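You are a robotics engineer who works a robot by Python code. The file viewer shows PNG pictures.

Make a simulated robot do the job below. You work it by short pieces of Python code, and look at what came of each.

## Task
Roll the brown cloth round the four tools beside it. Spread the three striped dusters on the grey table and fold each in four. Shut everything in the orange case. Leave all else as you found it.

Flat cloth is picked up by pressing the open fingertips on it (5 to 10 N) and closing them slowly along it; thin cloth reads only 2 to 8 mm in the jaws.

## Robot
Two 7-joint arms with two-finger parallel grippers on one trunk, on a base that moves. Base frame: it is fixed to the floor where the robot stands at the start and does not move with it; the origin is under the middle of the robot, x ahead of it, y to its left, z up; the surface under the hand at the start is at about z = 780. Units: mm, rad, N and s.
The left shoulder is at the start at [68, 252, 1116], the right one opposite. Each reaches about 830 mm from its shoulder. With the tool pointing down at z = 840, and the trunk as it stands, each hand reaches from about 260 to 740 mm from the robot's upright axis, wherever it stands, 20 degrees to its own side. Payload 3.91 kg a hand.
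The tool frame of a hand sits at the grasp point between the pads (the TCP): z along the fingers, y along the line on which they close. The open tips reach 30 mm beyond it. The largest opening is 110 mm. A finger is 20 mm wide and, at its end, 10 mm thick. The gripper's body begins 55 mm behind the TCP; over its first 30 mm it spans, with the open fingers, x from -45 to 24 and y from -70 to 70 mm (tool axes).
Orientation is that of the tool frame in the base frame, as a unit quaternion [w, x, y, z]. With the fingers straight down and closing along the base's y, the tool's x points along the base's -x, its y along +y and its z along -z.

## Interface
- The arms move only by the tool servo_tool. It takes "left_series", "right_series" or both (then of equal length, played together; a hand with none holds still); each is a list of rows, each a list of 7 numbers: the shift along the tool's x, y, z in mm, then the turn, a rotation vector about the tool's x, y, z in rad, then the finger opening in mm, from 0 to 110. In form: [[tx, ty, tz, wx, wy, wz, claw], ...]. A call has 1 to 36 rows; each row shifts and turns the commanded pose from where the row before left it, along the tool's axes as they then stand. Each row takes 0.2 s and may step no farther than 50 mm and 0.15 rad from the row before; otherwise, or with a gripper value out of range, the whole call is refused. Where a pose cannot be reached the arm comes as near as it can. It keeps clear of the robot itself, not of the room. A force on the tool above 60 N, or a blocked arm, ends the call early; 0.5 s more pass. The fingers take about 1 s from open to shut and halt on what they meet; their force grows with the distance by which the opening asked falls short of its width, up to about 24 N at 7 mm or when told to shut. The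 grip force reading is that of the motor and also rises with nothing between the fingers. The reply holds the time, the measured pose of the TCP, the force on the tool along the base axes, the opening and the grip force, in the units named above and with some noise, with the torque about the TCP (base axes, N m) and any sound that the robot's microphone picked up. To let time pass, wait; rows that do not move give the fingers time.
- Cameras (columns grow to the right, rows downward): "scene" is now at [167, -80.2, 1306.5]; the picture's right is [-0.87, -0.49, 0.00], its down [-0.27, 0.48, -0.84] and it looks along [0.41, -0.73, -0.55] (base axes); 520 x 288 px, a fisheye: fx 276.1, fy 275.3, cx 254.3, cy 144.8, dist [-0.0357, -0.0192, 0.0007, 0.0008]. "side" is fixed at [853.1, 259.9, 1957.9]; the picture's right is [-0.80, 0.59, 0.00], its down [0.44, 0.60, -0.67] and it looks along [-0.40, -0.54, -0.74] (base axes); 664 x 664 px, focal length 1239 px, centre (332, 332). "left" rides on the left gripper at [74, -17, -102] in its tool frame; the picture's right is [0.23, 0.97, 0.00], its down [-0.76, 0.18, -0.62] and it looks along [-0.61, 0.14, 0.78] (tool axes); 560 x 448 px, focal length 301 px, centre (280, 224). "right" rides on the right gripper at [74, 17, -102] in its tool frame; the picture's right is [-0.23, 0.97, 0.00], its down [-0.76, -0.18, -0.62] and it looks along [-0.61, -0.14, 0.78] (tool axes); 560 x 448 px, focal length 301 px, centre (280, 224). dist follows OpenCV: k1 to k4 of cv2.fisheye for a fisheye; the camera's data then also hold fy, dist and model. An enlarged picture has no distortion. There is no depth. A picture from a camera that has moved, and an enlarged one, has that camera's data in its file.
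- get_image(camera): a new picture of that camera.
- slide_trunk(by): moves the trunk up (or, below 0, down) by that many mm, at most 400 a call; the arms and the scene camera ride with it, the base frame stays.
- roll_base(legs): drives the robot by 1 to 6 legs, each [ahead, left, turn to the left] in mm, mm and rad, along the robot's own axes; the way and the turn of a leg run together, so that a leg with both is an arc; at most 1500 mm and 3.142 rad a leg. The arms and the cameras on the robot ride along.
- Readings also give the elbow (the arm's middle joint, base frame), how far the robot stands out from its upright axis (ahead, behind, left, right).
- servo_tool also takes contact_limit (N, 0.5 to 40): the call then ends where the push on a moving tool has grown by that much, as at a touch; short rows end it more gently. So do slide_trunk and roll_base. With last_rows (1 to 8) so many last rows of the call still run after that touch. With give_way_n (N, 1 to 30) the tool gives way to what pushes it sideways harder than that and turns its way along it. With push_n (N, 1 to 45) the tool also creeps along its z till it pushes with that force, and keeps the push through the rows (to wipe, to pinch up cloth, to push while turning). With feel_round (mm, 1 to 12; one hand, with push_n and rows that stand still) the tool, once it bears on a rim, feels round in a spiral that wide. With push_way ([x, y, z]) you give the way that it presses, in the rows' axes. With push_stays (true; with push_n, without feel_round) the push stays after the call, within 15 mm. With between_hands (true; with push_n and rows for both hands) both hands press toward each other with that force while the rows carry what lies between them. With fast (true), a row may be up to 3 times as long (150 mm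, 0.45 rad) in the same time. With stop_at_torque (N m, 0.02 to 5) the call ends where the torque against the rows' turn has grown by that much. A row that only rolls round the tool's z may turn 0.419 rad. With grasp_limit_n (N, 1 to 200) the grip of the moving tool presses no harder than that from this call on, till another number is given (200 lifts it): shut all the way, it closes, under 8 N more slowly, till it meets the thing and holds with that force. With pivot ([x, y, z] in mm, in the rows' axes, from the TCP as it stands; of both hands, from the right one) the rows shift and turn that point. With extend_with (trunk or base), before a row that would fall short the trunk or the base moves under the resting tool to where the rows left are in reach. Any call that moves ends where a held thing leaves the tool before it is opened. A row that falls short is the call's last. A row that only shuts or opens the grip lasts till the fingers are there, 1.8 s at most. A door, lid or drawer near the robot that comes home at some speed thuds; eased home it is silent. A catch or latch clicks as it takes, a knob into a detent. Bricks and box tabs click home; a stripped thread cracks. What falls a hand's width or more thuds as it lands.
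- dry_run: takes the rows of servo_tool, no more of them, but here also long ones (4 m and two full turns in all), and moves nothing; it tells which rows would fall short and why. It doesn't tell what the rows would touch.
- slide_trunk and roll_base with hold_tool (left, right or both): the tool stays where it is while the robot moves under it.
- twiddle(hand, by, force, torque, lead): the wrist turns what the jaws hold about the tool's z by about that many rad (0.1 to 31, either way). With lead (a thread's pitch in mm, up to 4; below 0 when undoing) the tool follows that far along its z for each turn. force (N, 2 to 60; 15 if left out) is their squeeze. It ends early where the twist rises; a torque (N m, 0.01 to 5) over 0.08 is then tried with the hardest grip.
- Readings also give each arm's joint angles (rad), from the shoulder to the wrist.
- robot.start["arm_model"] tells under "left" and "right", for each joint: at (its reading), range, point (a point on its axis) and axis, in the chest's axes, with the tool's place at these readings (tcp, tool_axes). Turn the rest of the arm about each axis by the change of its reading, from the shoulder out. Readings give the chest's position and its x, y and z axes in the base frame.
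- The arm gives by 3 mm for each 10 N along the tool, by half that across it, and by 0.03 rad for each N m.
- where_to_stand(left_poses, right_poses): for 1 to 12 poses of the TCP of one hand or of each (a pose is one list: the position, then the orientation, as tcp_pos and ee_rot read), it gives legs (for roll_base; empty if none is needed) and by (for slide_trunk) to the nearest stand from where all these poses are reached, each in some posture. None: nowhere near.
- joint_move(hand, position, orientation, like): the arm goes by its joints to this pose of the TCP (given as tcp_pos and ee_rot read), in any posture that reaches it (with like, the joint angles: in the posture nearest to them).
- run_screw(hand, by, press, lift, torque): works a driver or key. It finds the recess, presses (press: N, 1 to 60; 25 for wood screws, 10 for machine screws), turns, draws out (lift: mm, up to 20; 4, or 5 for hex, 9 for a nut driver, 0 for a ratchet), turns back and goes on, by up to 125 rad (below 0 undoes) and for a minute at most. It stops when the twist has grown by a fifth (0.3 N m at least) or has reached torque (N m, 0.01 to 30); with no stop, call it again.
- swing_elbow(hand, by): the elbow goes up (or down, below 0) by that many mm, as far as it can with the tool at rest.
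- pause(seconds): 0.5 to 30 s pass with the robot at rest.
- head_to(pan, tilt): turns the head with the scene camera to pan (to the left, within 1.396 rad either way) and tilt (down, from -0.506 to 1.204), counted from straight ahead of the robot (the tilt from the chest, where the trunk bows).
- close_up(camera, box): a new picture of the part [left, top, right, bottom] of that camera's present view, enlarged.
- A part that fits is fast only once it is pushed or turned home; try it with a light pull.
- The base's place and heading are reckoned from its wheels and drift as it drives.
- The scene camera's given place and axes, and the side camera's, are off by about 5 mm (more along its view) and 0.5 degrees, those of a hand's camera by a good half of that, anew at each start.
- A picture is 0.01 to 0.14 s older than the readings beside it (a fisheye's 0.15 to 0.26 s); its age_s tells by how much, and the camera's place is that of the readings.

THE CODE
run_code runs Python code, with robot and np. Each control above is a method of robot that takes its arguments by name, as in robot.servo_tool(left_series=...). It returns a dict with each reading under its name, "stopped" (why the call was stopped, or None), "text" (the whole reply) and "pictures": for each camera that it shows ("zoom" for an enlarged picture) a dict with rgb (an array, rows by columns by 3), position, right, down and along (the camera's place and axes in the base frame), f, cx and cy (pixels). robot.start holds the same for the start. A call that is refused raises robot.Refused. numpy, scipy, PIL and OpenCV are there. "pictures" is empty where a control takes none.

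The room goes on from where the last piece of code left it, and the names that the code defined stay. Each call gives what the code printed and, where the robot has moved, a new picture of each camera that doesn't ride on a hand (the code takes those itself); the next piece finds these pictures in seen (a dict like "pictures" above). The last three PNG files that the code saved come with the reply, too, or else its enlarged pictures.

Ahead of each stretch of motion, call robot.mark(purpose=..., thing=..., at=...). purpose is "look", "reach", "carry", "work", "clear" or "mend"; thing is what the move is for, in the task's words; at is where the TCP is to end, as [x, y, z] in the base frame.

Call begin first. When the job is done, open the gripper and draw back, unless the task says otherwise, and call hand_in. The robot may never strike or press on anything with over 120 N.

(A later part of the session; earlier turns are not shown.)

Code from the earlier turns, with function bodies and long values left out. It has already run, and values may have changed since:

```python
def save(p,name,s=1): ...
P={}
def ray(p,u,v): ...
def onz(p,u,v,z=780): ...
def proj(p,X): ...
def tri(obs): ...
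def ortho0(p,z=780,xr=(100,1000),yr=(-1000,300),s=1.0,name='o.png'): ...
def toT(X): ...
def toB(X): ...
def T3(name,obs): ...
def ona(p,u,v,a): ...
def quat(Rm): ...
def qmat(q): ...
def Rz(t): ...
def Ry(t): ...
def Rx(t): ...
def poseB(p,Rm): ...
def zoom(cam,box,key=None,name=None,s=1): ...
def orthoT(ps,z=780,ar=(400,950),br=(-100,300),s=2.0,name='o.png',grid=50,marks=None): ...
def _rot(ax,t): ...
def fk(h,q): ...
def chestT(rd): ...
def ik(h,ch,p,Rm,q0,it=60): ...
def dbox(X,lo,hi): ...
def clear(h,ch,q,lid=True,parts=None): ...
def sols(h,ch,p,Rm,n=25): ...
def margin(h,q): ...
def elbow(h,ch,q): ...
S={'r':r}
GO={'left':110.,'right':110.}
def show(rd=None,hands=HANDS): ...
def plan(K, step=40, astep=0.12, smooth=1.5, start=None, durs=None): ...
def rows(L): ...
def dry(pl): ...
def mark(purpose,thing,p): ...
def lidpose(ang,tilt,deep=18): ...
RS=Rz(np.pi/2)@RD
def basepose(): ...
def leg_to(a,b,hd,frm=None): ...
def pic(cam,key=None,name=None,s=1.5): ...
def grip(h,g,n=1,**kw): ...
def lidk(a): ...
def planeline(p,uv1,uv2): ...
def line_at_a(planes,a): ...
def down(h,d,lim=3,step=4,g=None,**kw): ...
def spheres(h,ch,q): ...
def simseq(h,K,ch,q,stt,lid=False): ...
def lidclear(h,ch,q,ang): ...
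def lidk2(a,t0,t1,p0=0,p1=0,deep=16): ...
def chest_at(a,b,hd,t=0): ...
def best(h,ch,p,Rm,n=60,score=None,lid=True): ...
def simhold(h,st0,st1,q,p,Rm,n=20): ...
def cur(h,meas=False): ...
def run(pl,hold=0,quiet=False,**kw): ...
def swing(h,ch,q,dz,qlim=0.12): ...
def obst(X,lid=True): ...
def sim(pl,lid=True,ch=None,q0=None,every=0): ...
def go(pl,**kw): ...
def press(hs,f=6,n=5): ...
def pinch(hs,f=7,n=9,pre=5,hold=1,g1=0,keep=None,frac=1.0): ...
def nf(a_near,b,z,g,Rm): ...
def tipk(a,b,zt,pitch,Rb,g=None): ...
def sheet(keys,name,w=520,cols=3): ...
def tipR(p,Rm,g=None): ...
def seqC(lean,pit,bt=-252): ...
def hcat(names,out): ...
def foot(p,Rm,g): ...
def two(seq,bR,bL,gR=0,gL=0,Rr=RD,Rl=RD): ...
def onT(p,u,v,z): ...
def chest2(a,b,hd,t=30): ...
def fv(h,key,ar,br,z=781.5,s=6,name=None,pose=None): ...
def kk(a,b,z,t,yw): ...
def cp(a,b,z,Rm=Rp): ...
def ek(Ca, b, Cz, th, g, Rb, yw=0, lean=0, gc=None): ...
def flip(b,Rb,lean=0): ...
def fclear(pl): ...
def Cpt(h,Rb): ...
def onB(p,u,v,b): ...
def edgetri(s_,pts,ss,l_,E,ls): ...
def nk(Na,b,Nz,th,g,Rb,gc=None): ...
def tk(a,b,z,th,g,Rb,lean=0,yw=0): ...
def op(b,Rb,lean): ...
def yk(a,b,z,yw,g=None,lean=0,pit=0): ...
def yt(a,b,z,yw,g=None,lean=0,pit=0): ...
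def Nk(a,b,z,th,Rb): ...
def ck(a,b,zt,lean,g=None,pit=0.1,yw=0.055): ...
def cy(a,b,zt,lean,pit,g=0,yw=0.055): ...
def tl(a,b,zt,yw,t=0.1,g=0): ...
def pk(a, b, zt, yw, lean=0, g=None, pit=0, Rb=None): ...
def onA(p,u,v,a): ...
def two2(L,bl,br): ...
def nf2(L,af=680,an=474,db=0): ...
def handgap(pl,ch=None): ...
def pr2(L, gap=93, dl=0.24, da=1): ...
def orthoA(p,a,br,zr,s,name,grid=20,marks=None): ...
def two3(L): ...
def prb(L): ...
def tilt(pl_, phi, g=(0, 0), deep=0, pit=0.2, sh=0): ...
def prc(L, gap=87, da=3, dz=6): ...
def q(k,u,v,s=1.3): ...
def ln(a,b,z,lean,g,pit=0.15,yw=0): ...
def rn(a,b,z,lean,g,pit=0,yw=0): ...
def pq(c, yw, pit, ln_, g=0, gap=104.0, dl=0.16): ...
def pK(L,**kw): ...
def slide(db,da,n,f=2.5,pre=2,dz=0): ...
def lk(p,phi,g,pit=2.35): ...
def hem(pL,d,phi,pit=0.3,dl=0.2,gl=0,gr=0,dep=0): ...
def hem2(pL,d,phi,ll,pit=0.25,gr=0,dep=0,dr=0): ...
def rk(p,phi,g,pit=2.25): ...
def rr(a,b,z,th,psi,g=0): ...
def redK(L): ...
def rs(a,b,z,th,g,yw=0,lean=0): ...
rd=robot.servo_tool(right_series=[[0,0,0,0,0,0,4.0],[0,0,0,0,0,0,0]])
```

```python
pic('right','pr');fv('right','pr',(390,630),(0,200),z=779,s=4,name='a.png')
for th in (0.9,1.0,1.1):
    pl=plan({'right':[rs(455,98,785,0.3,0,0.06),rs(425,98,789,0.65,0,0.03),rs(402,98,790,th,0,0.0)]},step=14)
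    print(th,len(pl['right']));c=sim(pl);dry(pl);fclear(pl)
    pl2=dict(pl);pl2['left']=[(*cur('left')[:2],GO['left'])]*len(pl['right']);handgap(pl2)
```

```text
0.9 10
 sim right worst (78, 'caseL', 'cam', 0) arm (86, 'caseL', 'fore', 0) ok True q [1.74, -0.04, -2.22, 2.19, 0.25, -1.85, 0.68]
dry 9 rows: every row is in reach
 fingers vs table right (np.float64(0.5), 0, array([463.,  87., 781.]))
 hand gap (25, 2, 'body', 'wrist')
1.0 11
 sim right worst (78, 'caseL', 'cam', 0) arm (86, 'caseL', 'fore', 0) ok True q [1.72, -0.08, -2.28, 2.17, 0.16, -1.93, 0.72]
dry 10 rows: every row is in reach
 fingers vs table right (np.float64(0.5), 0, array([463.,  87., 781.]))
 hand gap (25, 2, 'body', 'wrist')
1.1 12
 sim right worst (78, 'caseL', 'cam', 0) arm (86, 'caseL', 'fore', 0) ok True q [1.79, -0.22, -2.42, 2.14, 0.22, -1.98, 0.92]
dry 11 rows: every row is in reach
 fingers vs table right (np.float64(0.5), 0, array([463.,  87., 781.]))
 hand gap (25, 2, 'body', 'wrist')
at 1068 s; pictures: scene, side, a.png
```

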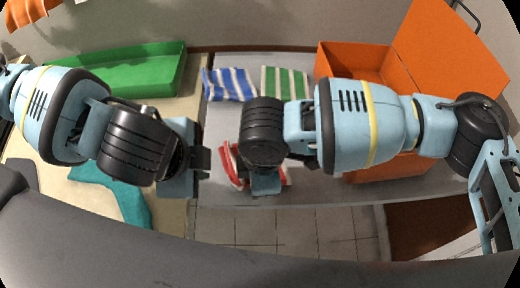

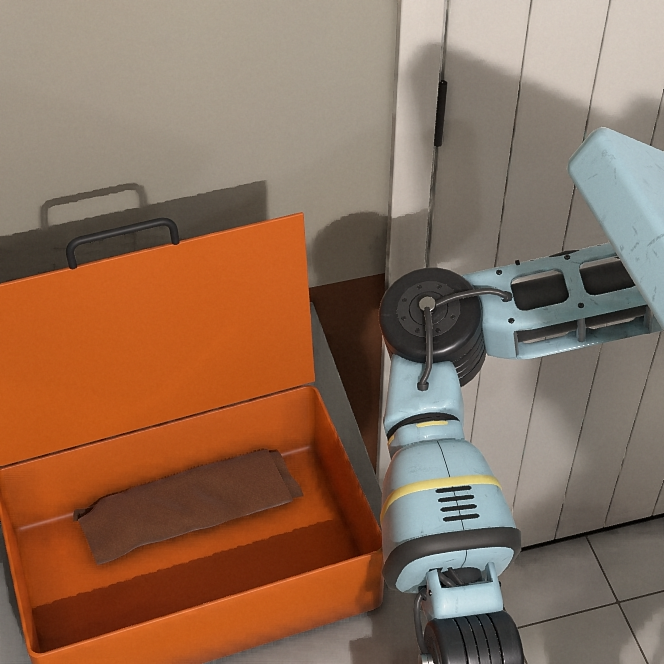

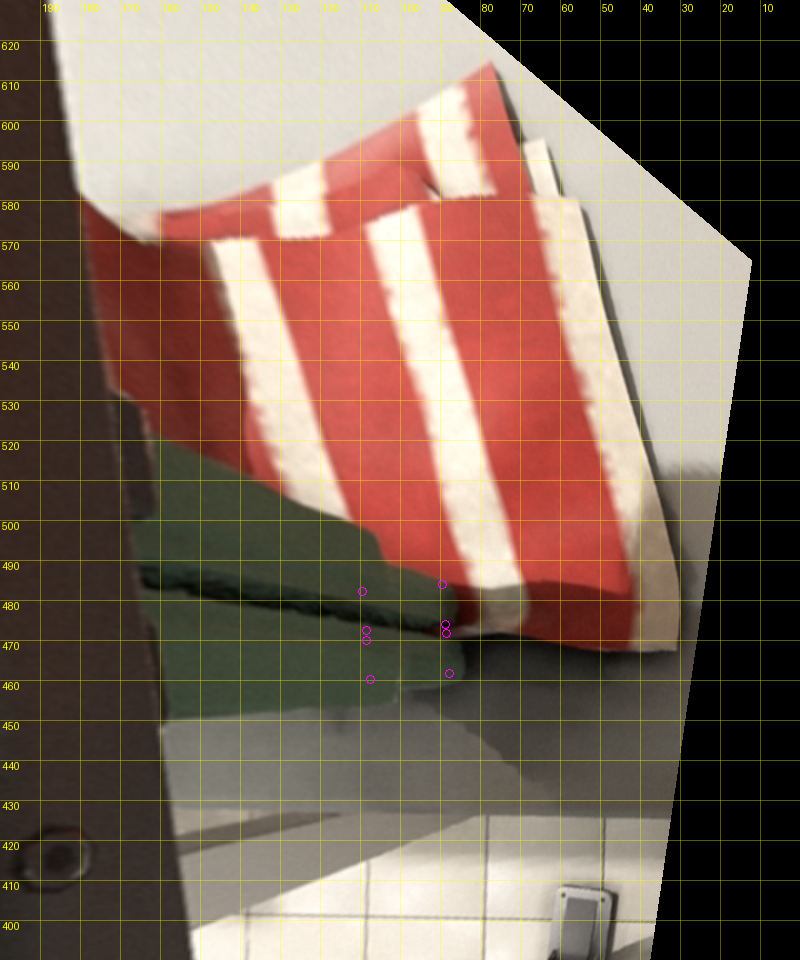

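```python
zoom('right',[0,100,170,300],'z2','z2.png',1.8)
zoom('left',[310,100,370,230],'z3','z3.png',1.8)
```

```text
at 1068 s; pictures: z2.png, z3.png
```

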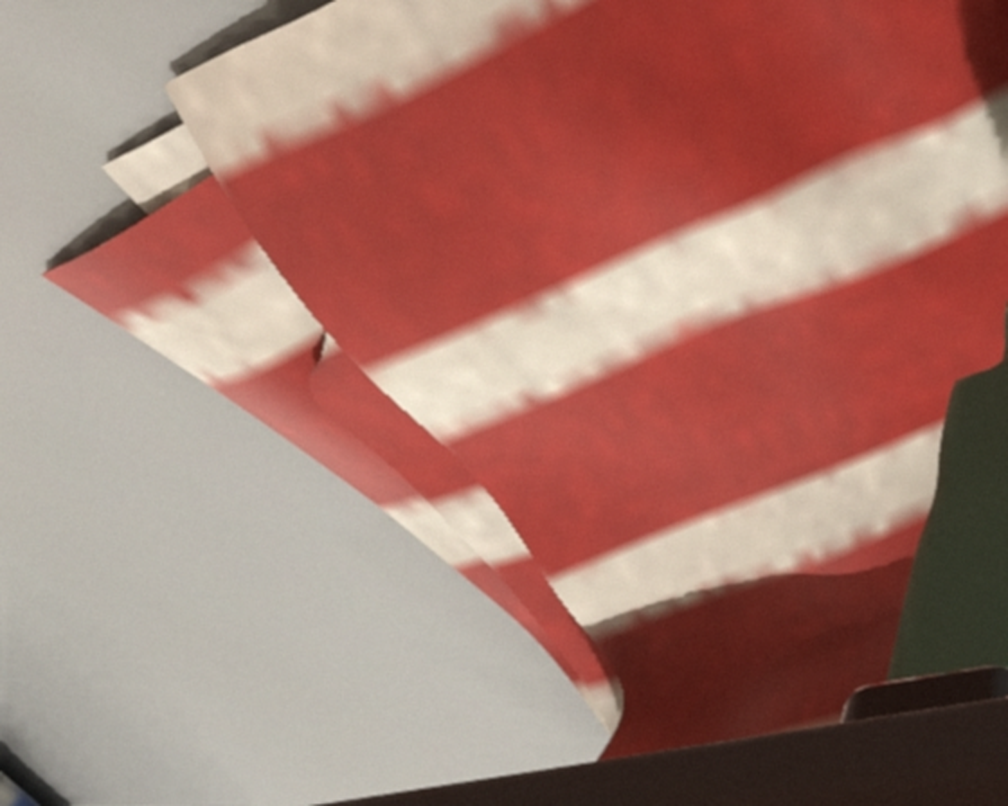

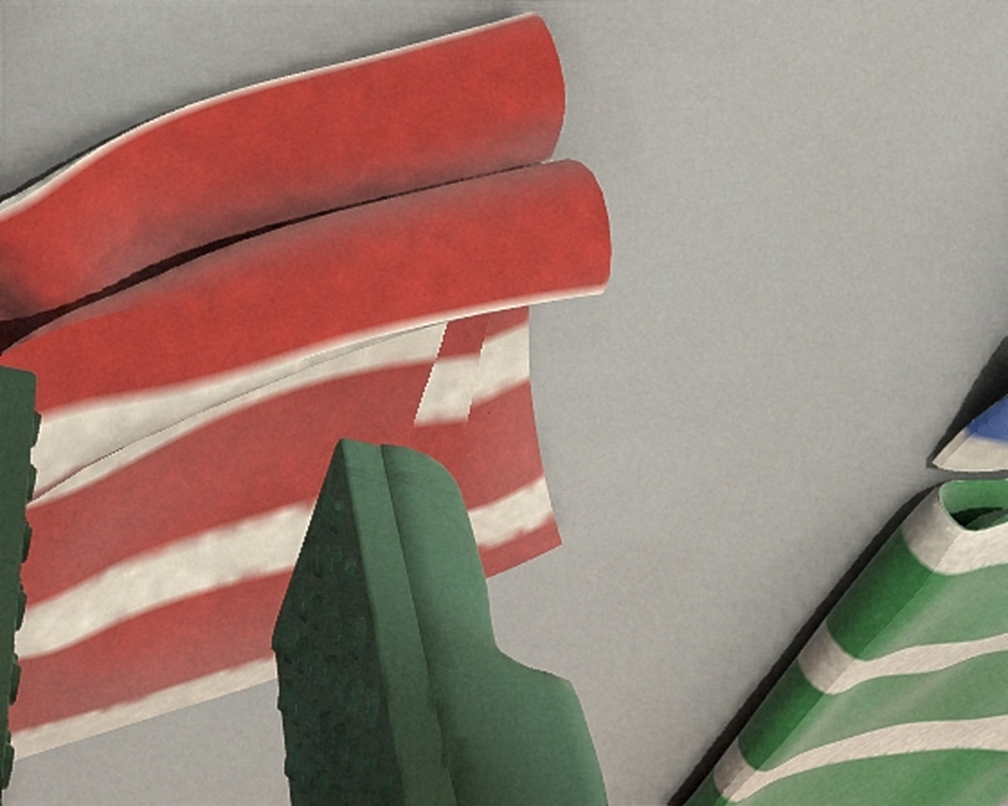

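```python
pl=plan({'right':[rs(455,98,785,0.3,0,0.06),rs(425,98,788,0.65,0,0.03),rs(403,98,788,1.0,0,0.0)]},step=14)
mark('carry','red striped duster',pl['right'][-1][0])
if dry(pl):
    run(pl,quiet=True)
    pl=plan({'right':[rs(403,98,780,1.0,50,0.0)]},step=3,durs=[3],smooth=0.5)
    mark('mend','red striped duster',pl['right'][-1][0])
    run(pl)
    pic('right','pr','pr.png');pic('left','pl','pl.png')
```

```text
dry 10 rows: every row is in reach
t 1071.1 stopped: None | base [ 61.8 137.1] -0.178 chest z 1154.7
  right p [377.7  97.6 795.6] z [0.84, 0.0, -0.54] x [0.0, -1.0, -0.0] F [-0.7 -0.1 -0.3] op 49.9 gf 0.1 el [ 384.5 -133.3 1017.9] q [1.69, -0.06, -2.29, 2.14, 0.13, -1.91, 0.7]
   * right joints allow a turn about the tool's z of [3.665, -0.873]
   * stops so far 1
at 1071 s; pictures: scene, side, pr.png, pl.png
```

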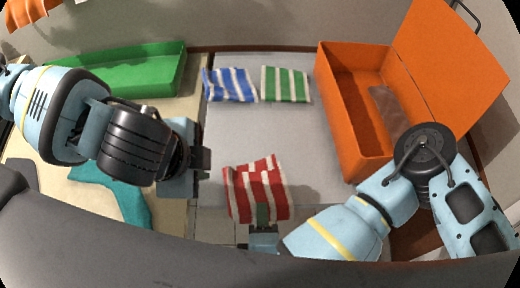

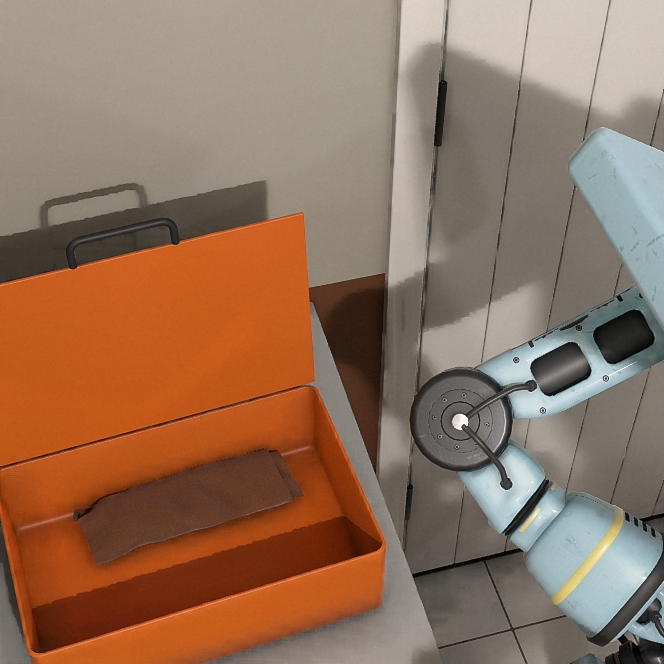

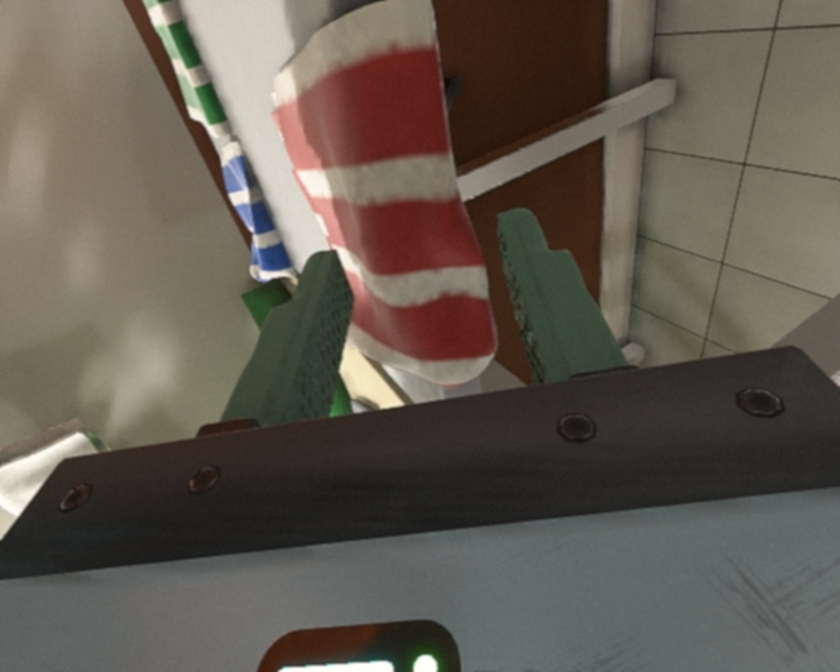

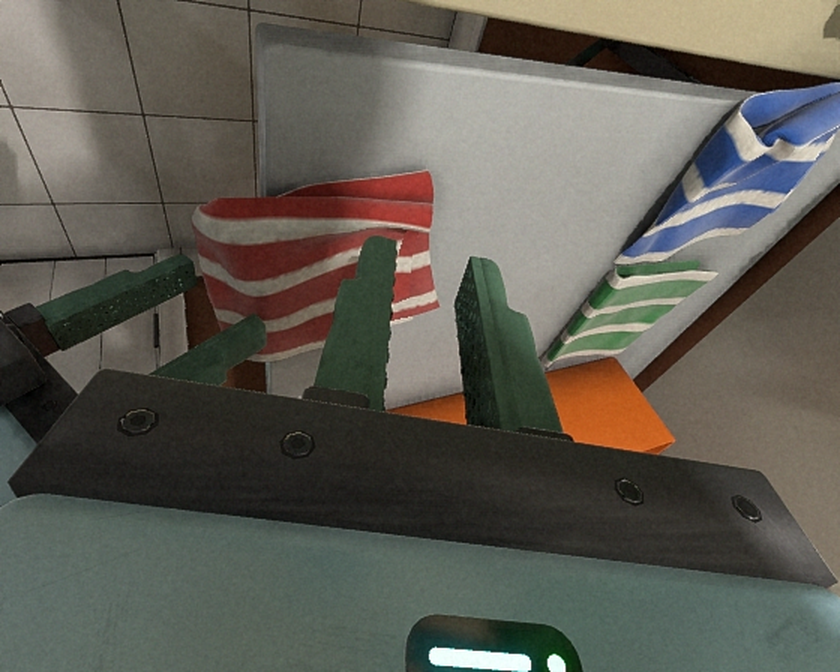

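```python
pl=plan({'right':[rs(412,98,775,1.0,56),rs(422,98,774,1.0,56),rs(422,98,779,1.0,36),rs(422,98,784,1.0,16)]},step=8,durs=[0,0,2,2],smooth=1)
fclear(pl)
mark('reach','red striped duster',pl['right'][-1][0])
if dry(pl):
    run(pl,quiet=True)
    rd=robot.servo_tool(right_series=[[0,0,0,0,0,0,0]]);S['r']=rd;GO['right']=0;show(rd,['right'])
    pic('right','pr','pr.png');pic('left','pl','pl.png')
```

```text
fingers vs table right (np.float64(5.3), 8, array([418., 109., 777.]))
dry 8 rows: every row is in reach
t 1078.1 stopped: None | base [ 61.8 137.1] -0.178 chest z 1154.5
  right p [397.1  98.4 800.4] z [0.84, -0.0, -0.54] x [-0.0, -1.0, 0.01] F [-0.6 -0.  -0.3] op 6.2 gf 4.0 el [ 389.2 -137.8 1030.9] q [1.73, -0.05, -2.27, 2.12, 0.16, -1.86, 0.68]
   * left_mean force [0.56, 0.64, -0.23]
   * right_mean force [-0.59, 0.19, -0.29]
   * right joints allow a turn about the tool's z of [3.665, -0.873]
   * stops so far 1
at 1078 s; pictures: scene, side, pr.png, pl.png
```

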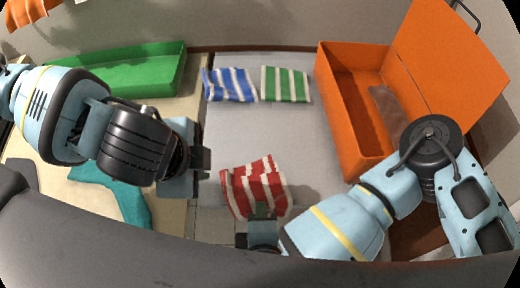

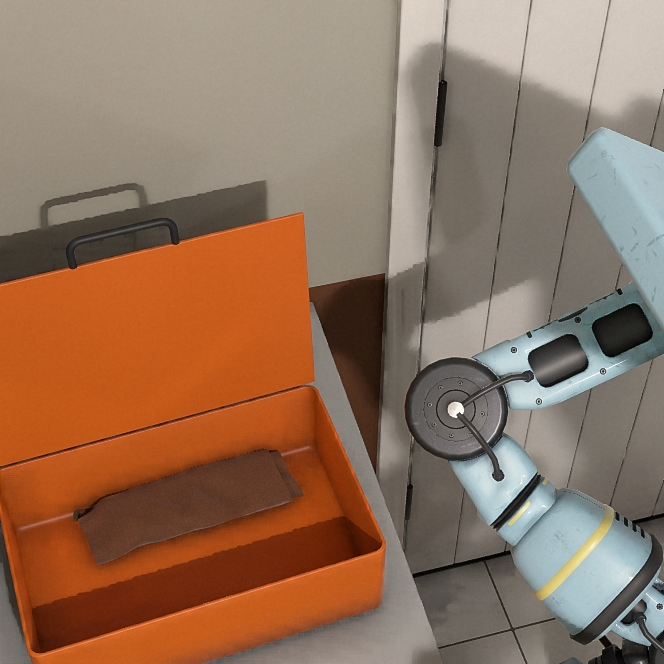

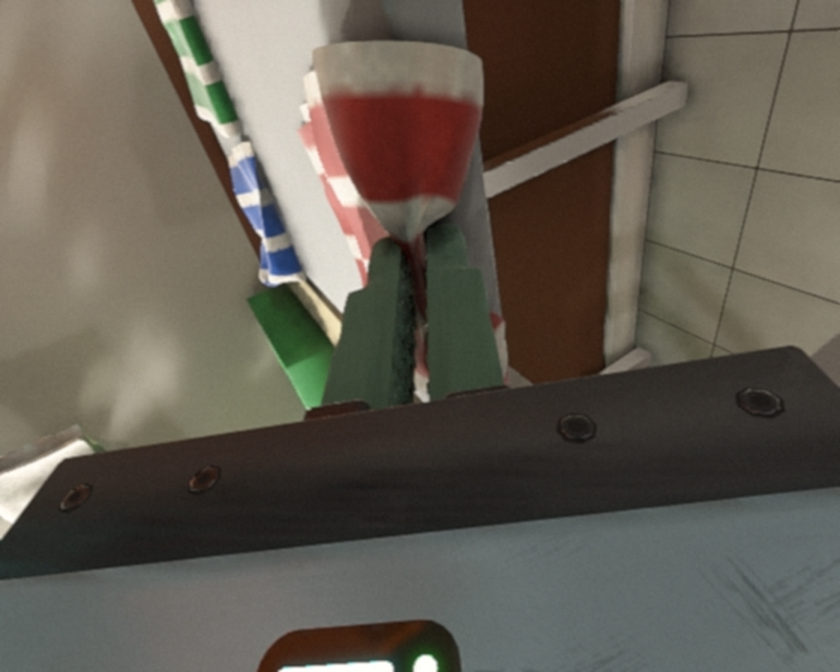

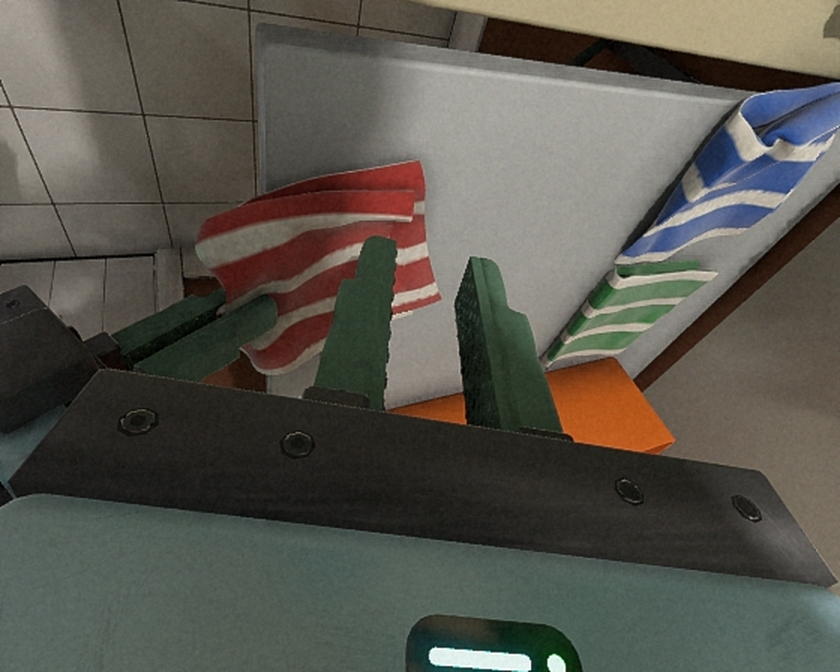

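```python
rd=robot.servo_tool(right_series=[[0,0,0,0,0,0,3.5],[0,0,0,0,0,0,0]]);S['r']=rd;GO['right']=0;show(rd,['right'])
if rd['right_opening' if 'right_opening' in rd else [k for k in rd if k.startswith('right') and 'open' in k][0]]>2.9:
    pl=plan({'right':[rs(430,98,815,0.95,0),rs(468,92,865,0.72,0),rs(520,70,915,0.45,0)]},step=[14,20,24])
    c=sim(pl);pl2=dict(pl);pl2['left']=[(*cur('left')[:2],GO['left'])]*len(pl['right']);hg=handgap(pl2)
    if dry(pl) and hg>10:
        mark('carry','red striped duster',pl['right'][-1][0])
        run(pl)
        pic('right','pr','pr.png');pic('left','pl','pl.png');zoom('scene',[230,90,320,190],'z1','z1.png',1.5)
```

```text
t 1078.9 stopped: None | base [ 61.8 137.1] -0.178 chest z 1154.5
  right p [397.1  98.4 800.4] z [0.84, -0.0, -0.54] x [-0.0, -1.0, 0.01] F [-0.6 -0.  -0.3] op 4.1 gf 18.2 el [ 389.2 -137.8 1030.9] q [1.73, -0.05, -2.27, 2.12, 0.16, -1.86, 0.68]
   * left_mean force [0.56, 0.65, -0.26]
   * right_mean force [-0.59, 0.15, -0.28]
   * right joints allow a turn about the tool's z of [3.665, -0.873]
   * stops so far 1
 sim right worst (78, 'lid', 'elbow', 10) arm (78, 'lid', 'elbow', 10) ok True q [2.06, 0.25, -1.71, 1.99, 1.1, -1.45, 0.04]
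 hand gap (32, 8, 'body', 'body')
dry 11 rows: every row is in reach
t 1081.4 stopped: None | base [ 61.8 137.1] -0.178 chest z 1154.1
  right p [506.8  69.3 942.5] z [0.43, 0.01, -0.9] x [-0.0, -1.0, -0.01] F [-0.6 -0.1 -0.4] op 4.1 gf 18.5 el [ 390.1 -235.7 1151. ] q [2.05, 0.26, -1.7, 2.0, 1.09, -1.45, 0.05]
   * right joints allow a turn about the tool's z of [3.316, -3.316]
   * stops so far 1
at 1082 s; pictures: scene, side, pr.png, pl.png, z1.png
```

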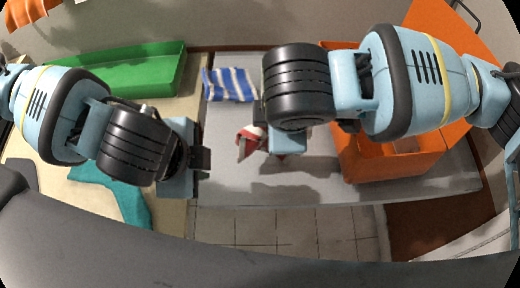

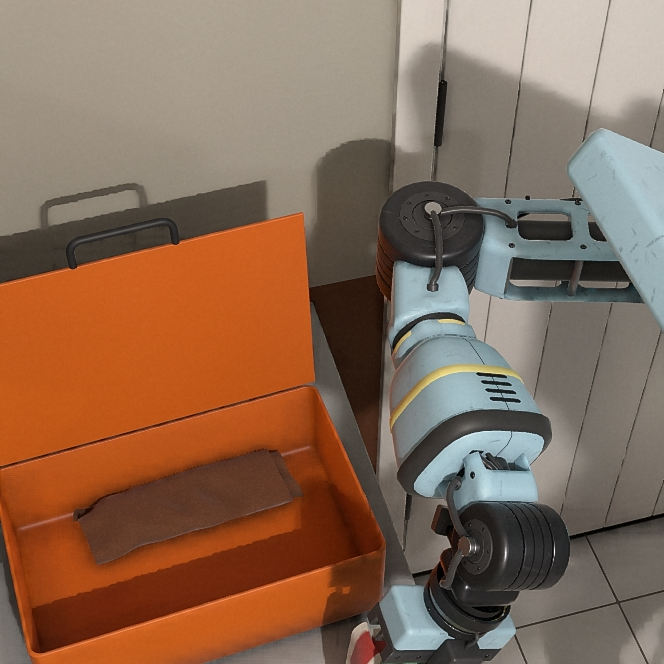

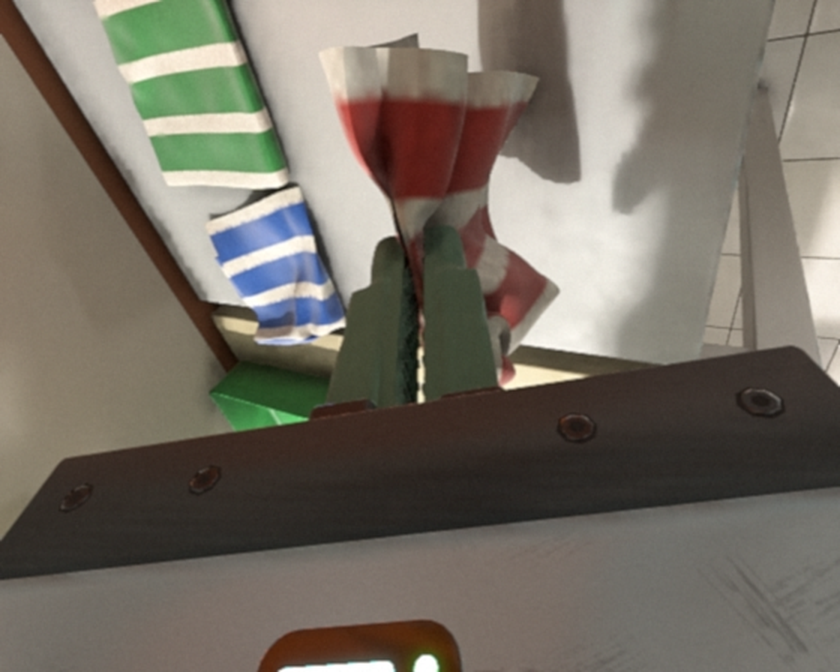

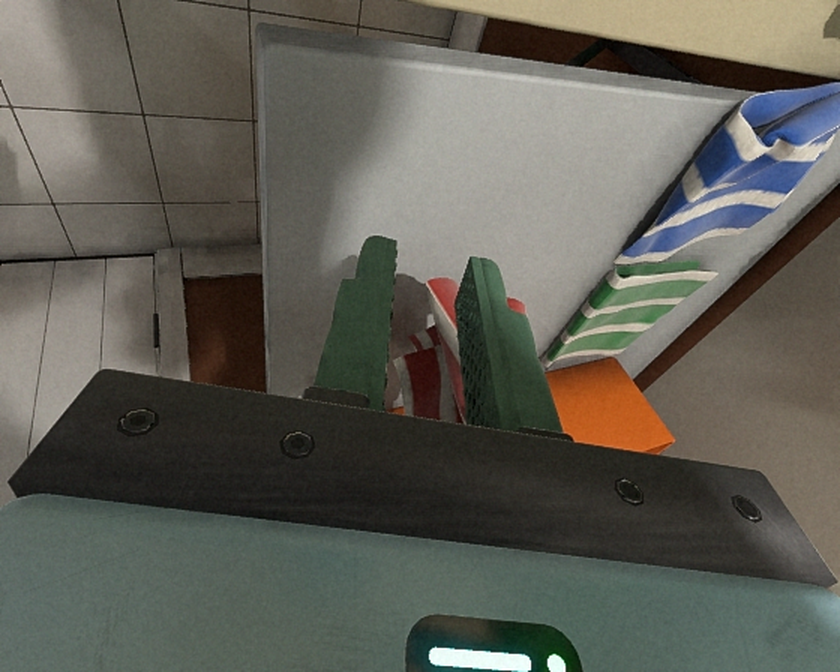

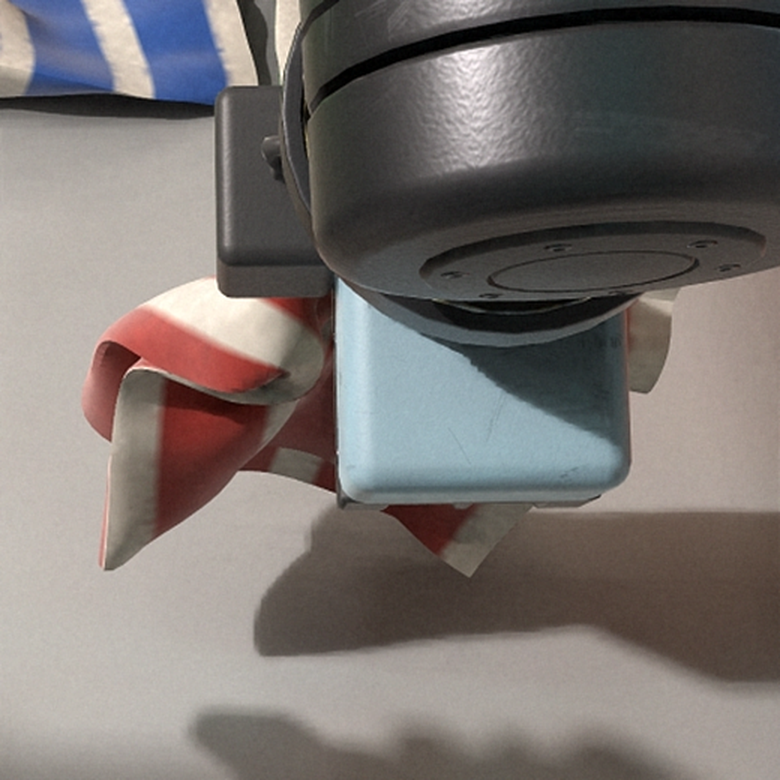

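```python
pl=plan({'right':[rs(580,25,1000,0.75,0),rs(665,-90,1020,1.05,0,0.03),rs(725,-148,1000,1.15,0,0.03)]},step=[28,30,24])
c=sim(pl,every=3);d=dry(pl)
if d and c>10:
    mark('carry','red striped duster',pl['right'][-1][0])
    run(pl)
    pic('right','pr','pr.png');zoom('side',[0,380,260,640],'sz','sz.png',1.3);zoom('scene',[310,20,420,150],'z1','z1.png',1.5)
```

```text
right 0 True [506.8  69.3 942.5] el [ 389.9 -236.3 1150.8] [2.05, 0.26, -1.7, 2.0, 1.1, -1.45, 0.05] (76, 'lid', 'elbow')
    right 3 True [537.   44.  987.9] el [ 378.8 -259.7 1175.6] [2.13, 0.34, -1.68, 2.04, 1.0, -1.44, 0.02] (75, 'lid', 'elbow')
    right 6 True [ 581.3   -6.8 1025.5] el [ 353.9 -302.5 1186.2] [2.17, 0.48, -1.7, 2.06, 0.82, -1.35, -0.05] (82, 'lid', 'elbow')
    right 9 True [ 630.3  -77.9 1033.2] el [ 318.9 -349.4 1171.5] [2.14, 0.66, -1.74, 2.01, 0.59, -1.13, -0.13] (91, 'lid', 'fore')
    right 12 True [ 678.2 -129.6 1019.8] el [ 306.1 -363.6 1152. ] [2.07, 0.72, -1.76, 1.85, 0.44, -0.92, -0.15] (54, 'lid', 'fore')
    right 14 True [ 697.6 -148.8 1012.3] el [ 305.  -364.7 1143.8] [2.04, 0.72, -1.76, 1.77, 0.39, -0.83, -0.15] (40, 'lid', 'fore')
 sim right worst (40, 'lid', 'fore', 14) arm (40, 'lid', 'fore', 14) ok True q [2.04, 0.72, -1.76, 1.77, 0.39, -0.83, -0.15]
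dry 14 rows: every row is in reach
t 1084.9 stopped: None | base [ 61.8 137.1] -0.178 chest z 1155.1
  right p [ 698.  -148.4 1013.7] z [0.91, 0.02, -0.41] x [0.03, -1.0, 0.01] F [-0.7 -0.1 -0.3] op 4.1 gf 18.2 el [ 305.7 -363.1 1145.1] q [2.04, 0.72, -1.75, 1.77, 0.39, -0.84, -0.16]
   * right joints allow a turn about the tool's z of [4.887, -3.665]
   * stops so far 1
at 1086 s; pictures: scene, side, pr.png, sz.png, z1.png
```

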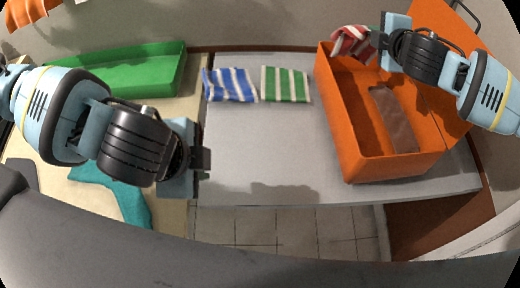

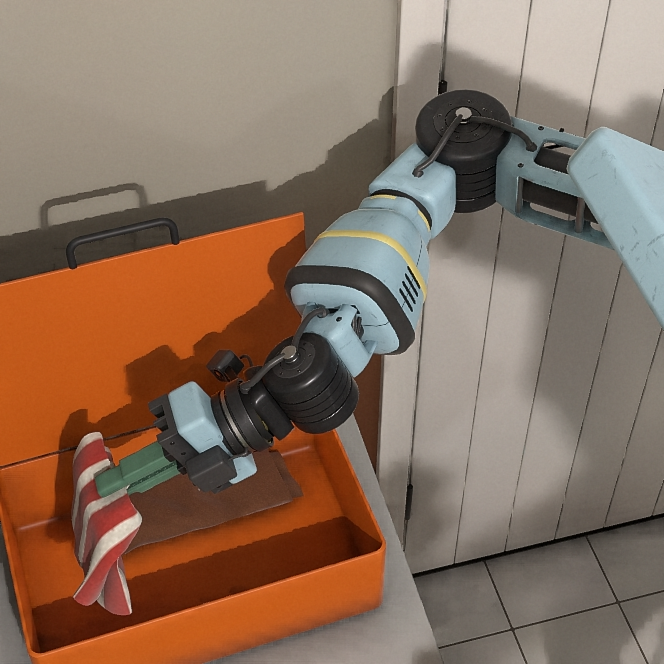

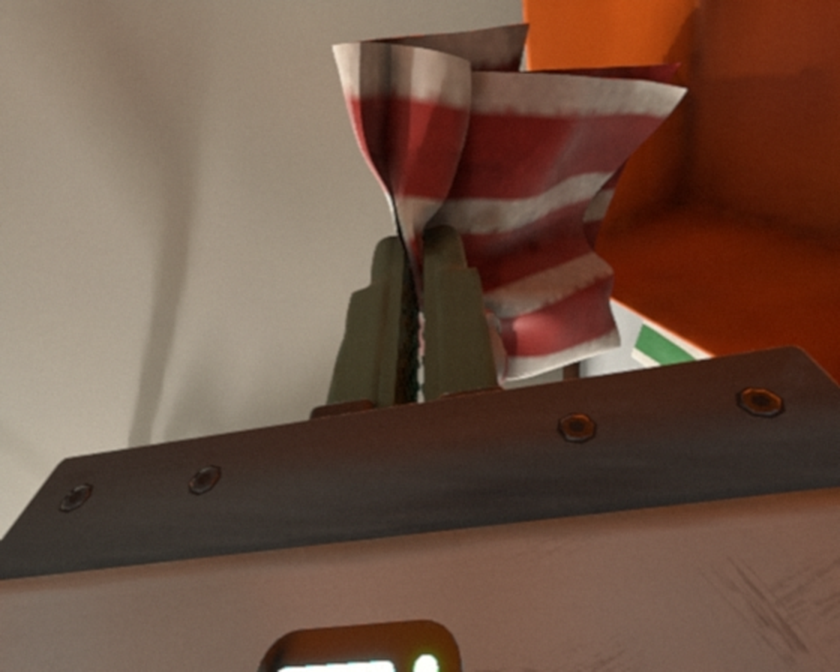

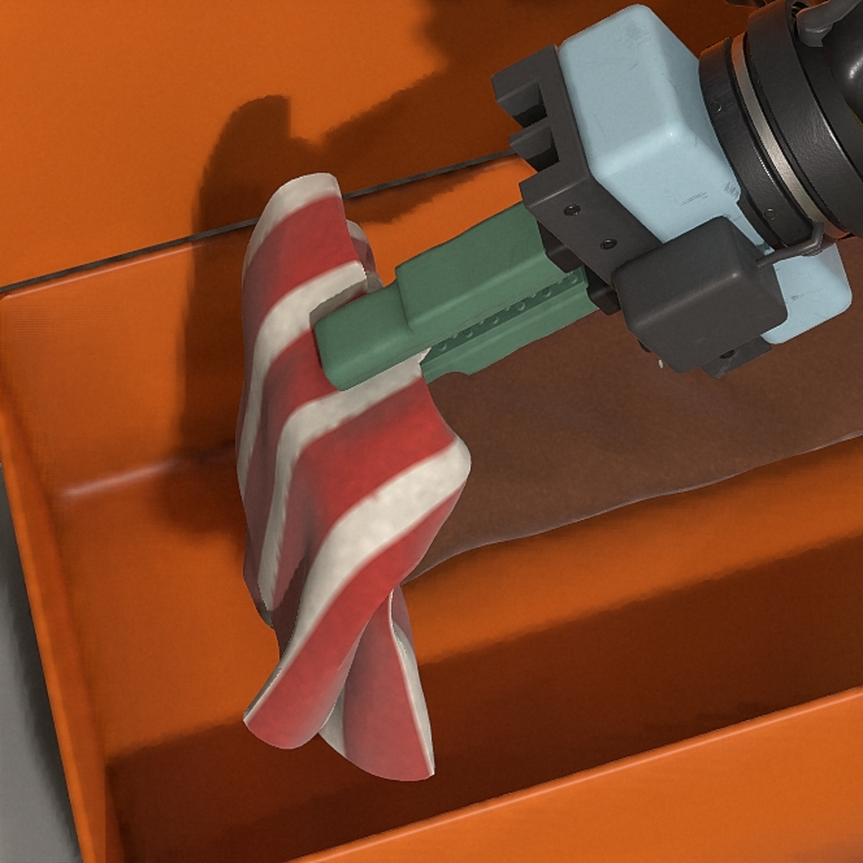

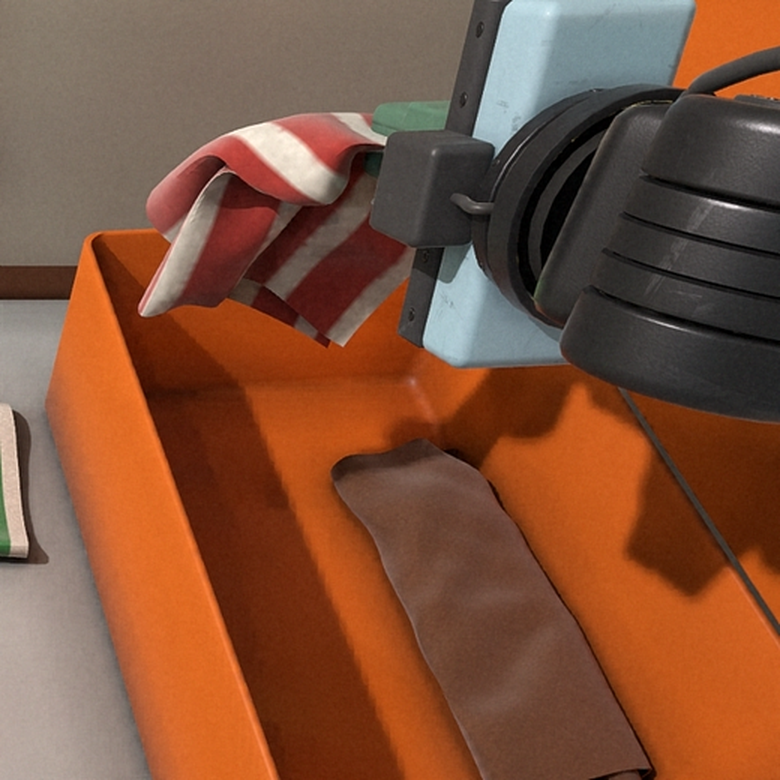

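```python
T3('tube low',[q('sz',433,775,1.3),q('z1',140,316,1.5)])
T3('tube top',[q('sz',245,717,1.3),q('z1',150,200,1.5)])
T3('L1 corner',[q('pr',686,90,1.5),q('z1',343,347,1.5)])
T3('L2 corner',[q('pr',680,65,1.5),q('z1',329,347,1.5)])
T3('spine left',[q('sz',470,465,1.3),q('z1',325,203,1.5)])
T3('spine right',[q('sz',334,175,1.3),q('pr',334,45,1.5)])
T3('tip',[q('sz',340,388,1.3),q('z1',373,112,1.5)])
```

```text
tube low [730.2 -69.6 912.3] [1.2 1.2]
tube top [776.5 -78.8 943.2] [2.8 2.8]
L1 corner [ 725.6 -172.1  894.2] [2.4 2.4]
L2 corner [ 742.  -175.   880.1] [2.7 2.7]
spine left [ 702.2 -119.5  988.3] [2.3 2.3]
spine right [ 723.4 -213.7 1008.2] [1.2 1.2]
tip [ 732.6 -139.8 1008.6] [1.8 1.8]
at 1086 s; pictures: none, as the robot has not moved
```

```python
def rc(a,b,z,th,g=0,yw=0,roll=0): return tipR((a,b,z),Rz(yw)@Rx(roll)@Ry(-th)@RS,g)
pl=plan({'right':[rc(760,-156,935,1.15,0,0.0,-0.2),rc(766,-156,890,1.15,0,0.0,-0.2),rc(748,-156,868,1.1,0,-0.03,-0.16),rc(718,-156,842,1.0,0,-0.06,-0.1)]},step=[22,16,12,14])
c=sim(pl,every=3);d=dry(pl)
if d and c>8:
    mark('carry','red striped duster',pl['right'][-1][0])
    run(pl)
    pic('right','pr','pr.png');zoom('side',[0,440,220,660],'sz','sz.png',1.3);zoom('scene',[310,40,420,150],'z1','z1.png',1.5)
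```

```text
right 0 True [ 698.  -148.4 1013.7] el [ 305.6 -363.9 1144.3] [2.04, 0.72, -1.75, 1.77, 0.39, -0.84, -0.16] (41, 'lid', 'fore')
    right 3 True [ 719.9 -151.7  971.5] el [ 324.4 -343.6 1126.2] [1.98, 0.64, -1.8, 1.64, 0.28, -0.84, -0.17] (38, 'lid', 'fore')
    right 6 True [ 736.1 -153.6  920.8] el [ 337.6 -323.5 1098.9] [1.89, 0.56, -1.82, 1.5, 0.17, -0.82, -0.14] (38, 'lid', 'fore')
    right 9 True [ 725.2 -153.2  886.1] el [ 335.9 -320.9 1081.9] [1.83, 0.55, -1.82, 1.49, 0.15, -0.84, -0.1] (22, 'caseL', 'body')
    right 12 True [ 696.5 -152.9  861.1] el [ 327.9 -329.4 1077.1] [1.81, 0.58, -1.83, 1.57, 0.24, -0.89, -0.08] (13, 'caseL', 'body')
    right 13 True [ 692.9 -152.9  858.1] el [ 326.9 -330.4 1076.6] [1.81, 0.59, -1.83, 1.57, 0.25, -0.89, -0.08] (12, 'caseL', 'body')
 sim right worst (12, 'caseL', 'body', 13) arm (31, 'caseL', 'wrist', 13) ok True q [1.81, 0.59, -1.83, 1.57, 0.25, -0.89, -0.08]
dry 13 rows: every row is in reach
t 1088.7 stopped: None | base [ 61.8 137.1] -0.178 chest z 1154.7
  right p [ 693.3 -151.5  858.4] z [0.84, -0.1, -0.54] x [-0.06, -0.99, 0.1] F [-0.7 -0.1 -0.3] op 4.1 gf 18.4 el [ 327.5 -330.  1077. ] q [1.81, 0.59, -1.83, 1.57, 0.25, -0.89, -0.08]
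   * right joints allow a turn about the tool's z of [4.712, -3.491]
   * stops so far 1
at 1089 s; pictures: scene, side, pr.png, sz.png, z1.png
```

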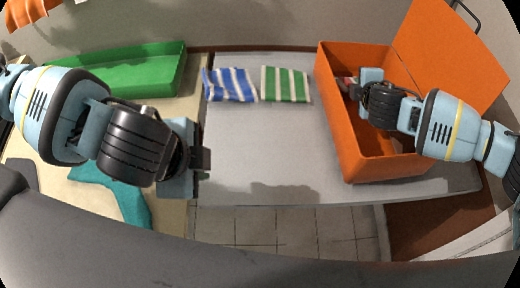

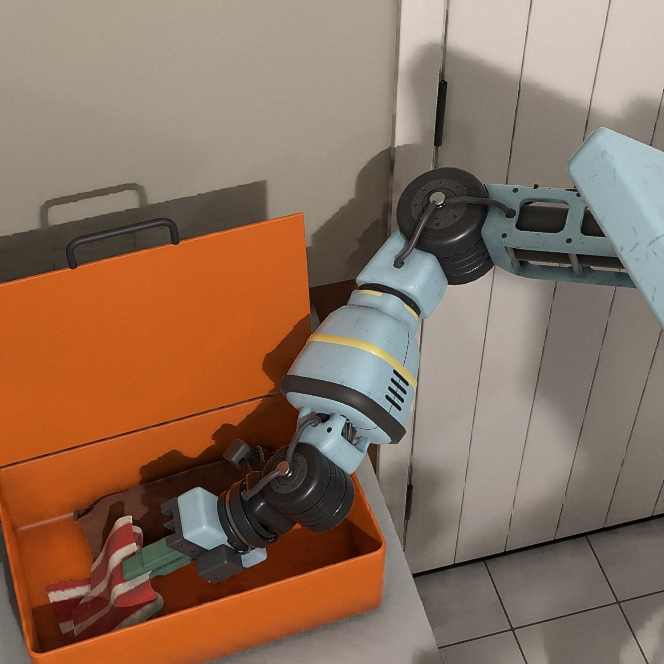

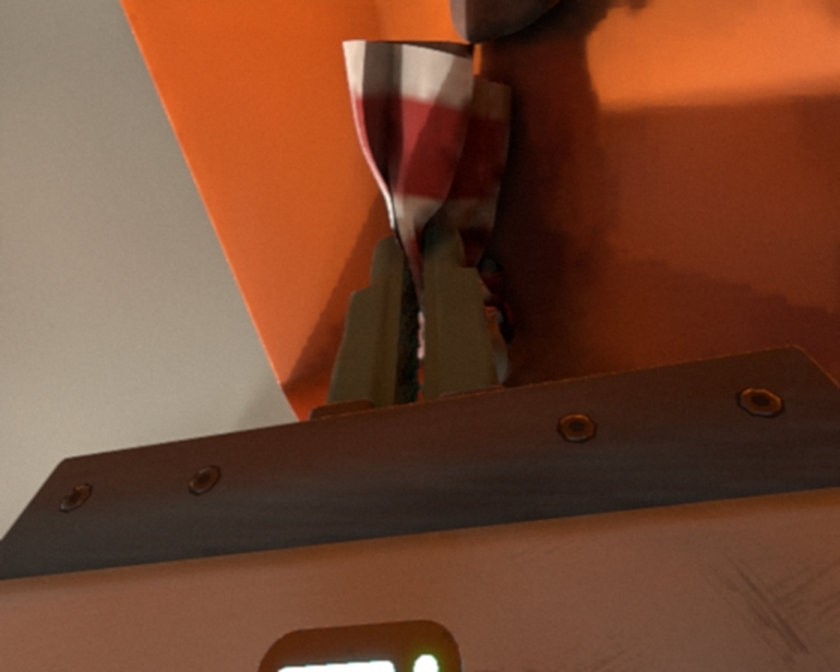

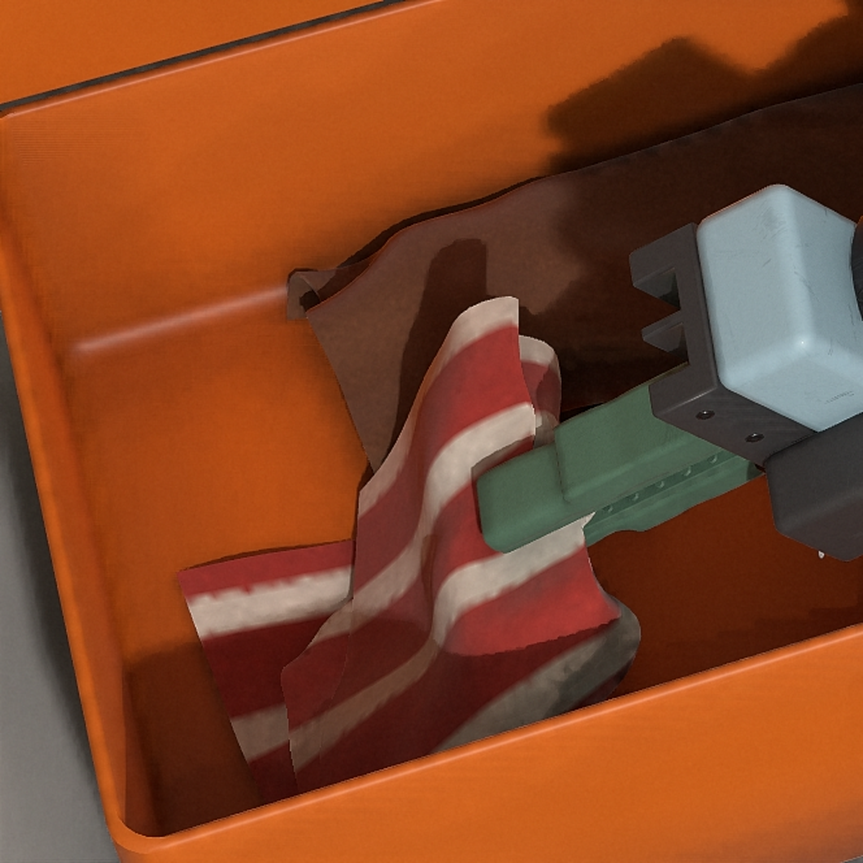

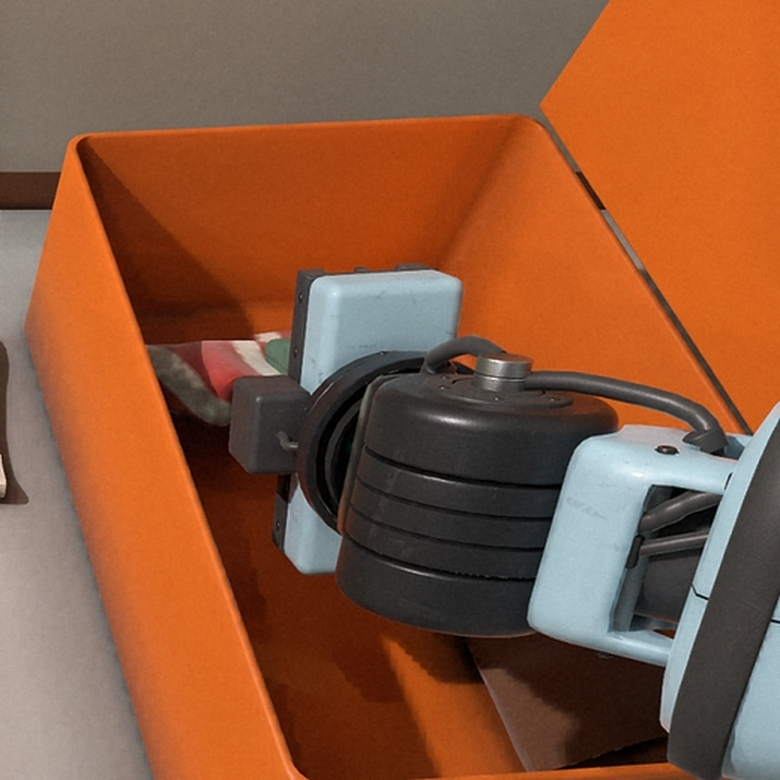

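```python
for nm,uv in [('L2',(178,572)),('L3 apex',(283,668)),('L4 c',(358,490)),('L4 hem',(325,710)),('tip',(497,552)),('farfloor',(128,680))]:
    print(nm,[onT(P['sz'],uv[0]/1.3,uv[1]/1.3,z).round(0).tolist() for z in (785,800,820,850)])
zoom('side',[35,540,135,640],'s2','s2.png',1.5)
```

```text
L2 [[816.0, -201.0, 785.0], [814.0, -191.0, 800.0], [812.0, -178.0, 820.0], [809.0, -159.0, 850.0]]
L3 apex [[792.0, -163.0, 785.0], [791.0, -154.0, 800.0], [789.0, -142.0, 820.0], [787.0, -124.0, 850.0]]
L4 c [[764.0, -213.0, 785.0], [764.0, -203.0, 800.0], [763.0, -190.0, 820.0], [761.0, -171.0, 850.0]]
L4 hem [[783.0, -148.0, 785.0], [782.0, -139.0, 800.0], [780.0, -127.0, 820.0], [778.0, -109.0, 850.0]]
tip [[730.0, -183.0, 785.0], [730.0, -174.0, 800.0], [730.0, -161.0, 820.0], [729.0, -143.0, 850.0]]
farfloor [[833.0, -171.0, 785.0], [831.0, -162.0, 800.0], [829.0, -150.0, 820.0], [826.0, -131.0, 850.0]]
at 1089 s; pictures: s2.png
```

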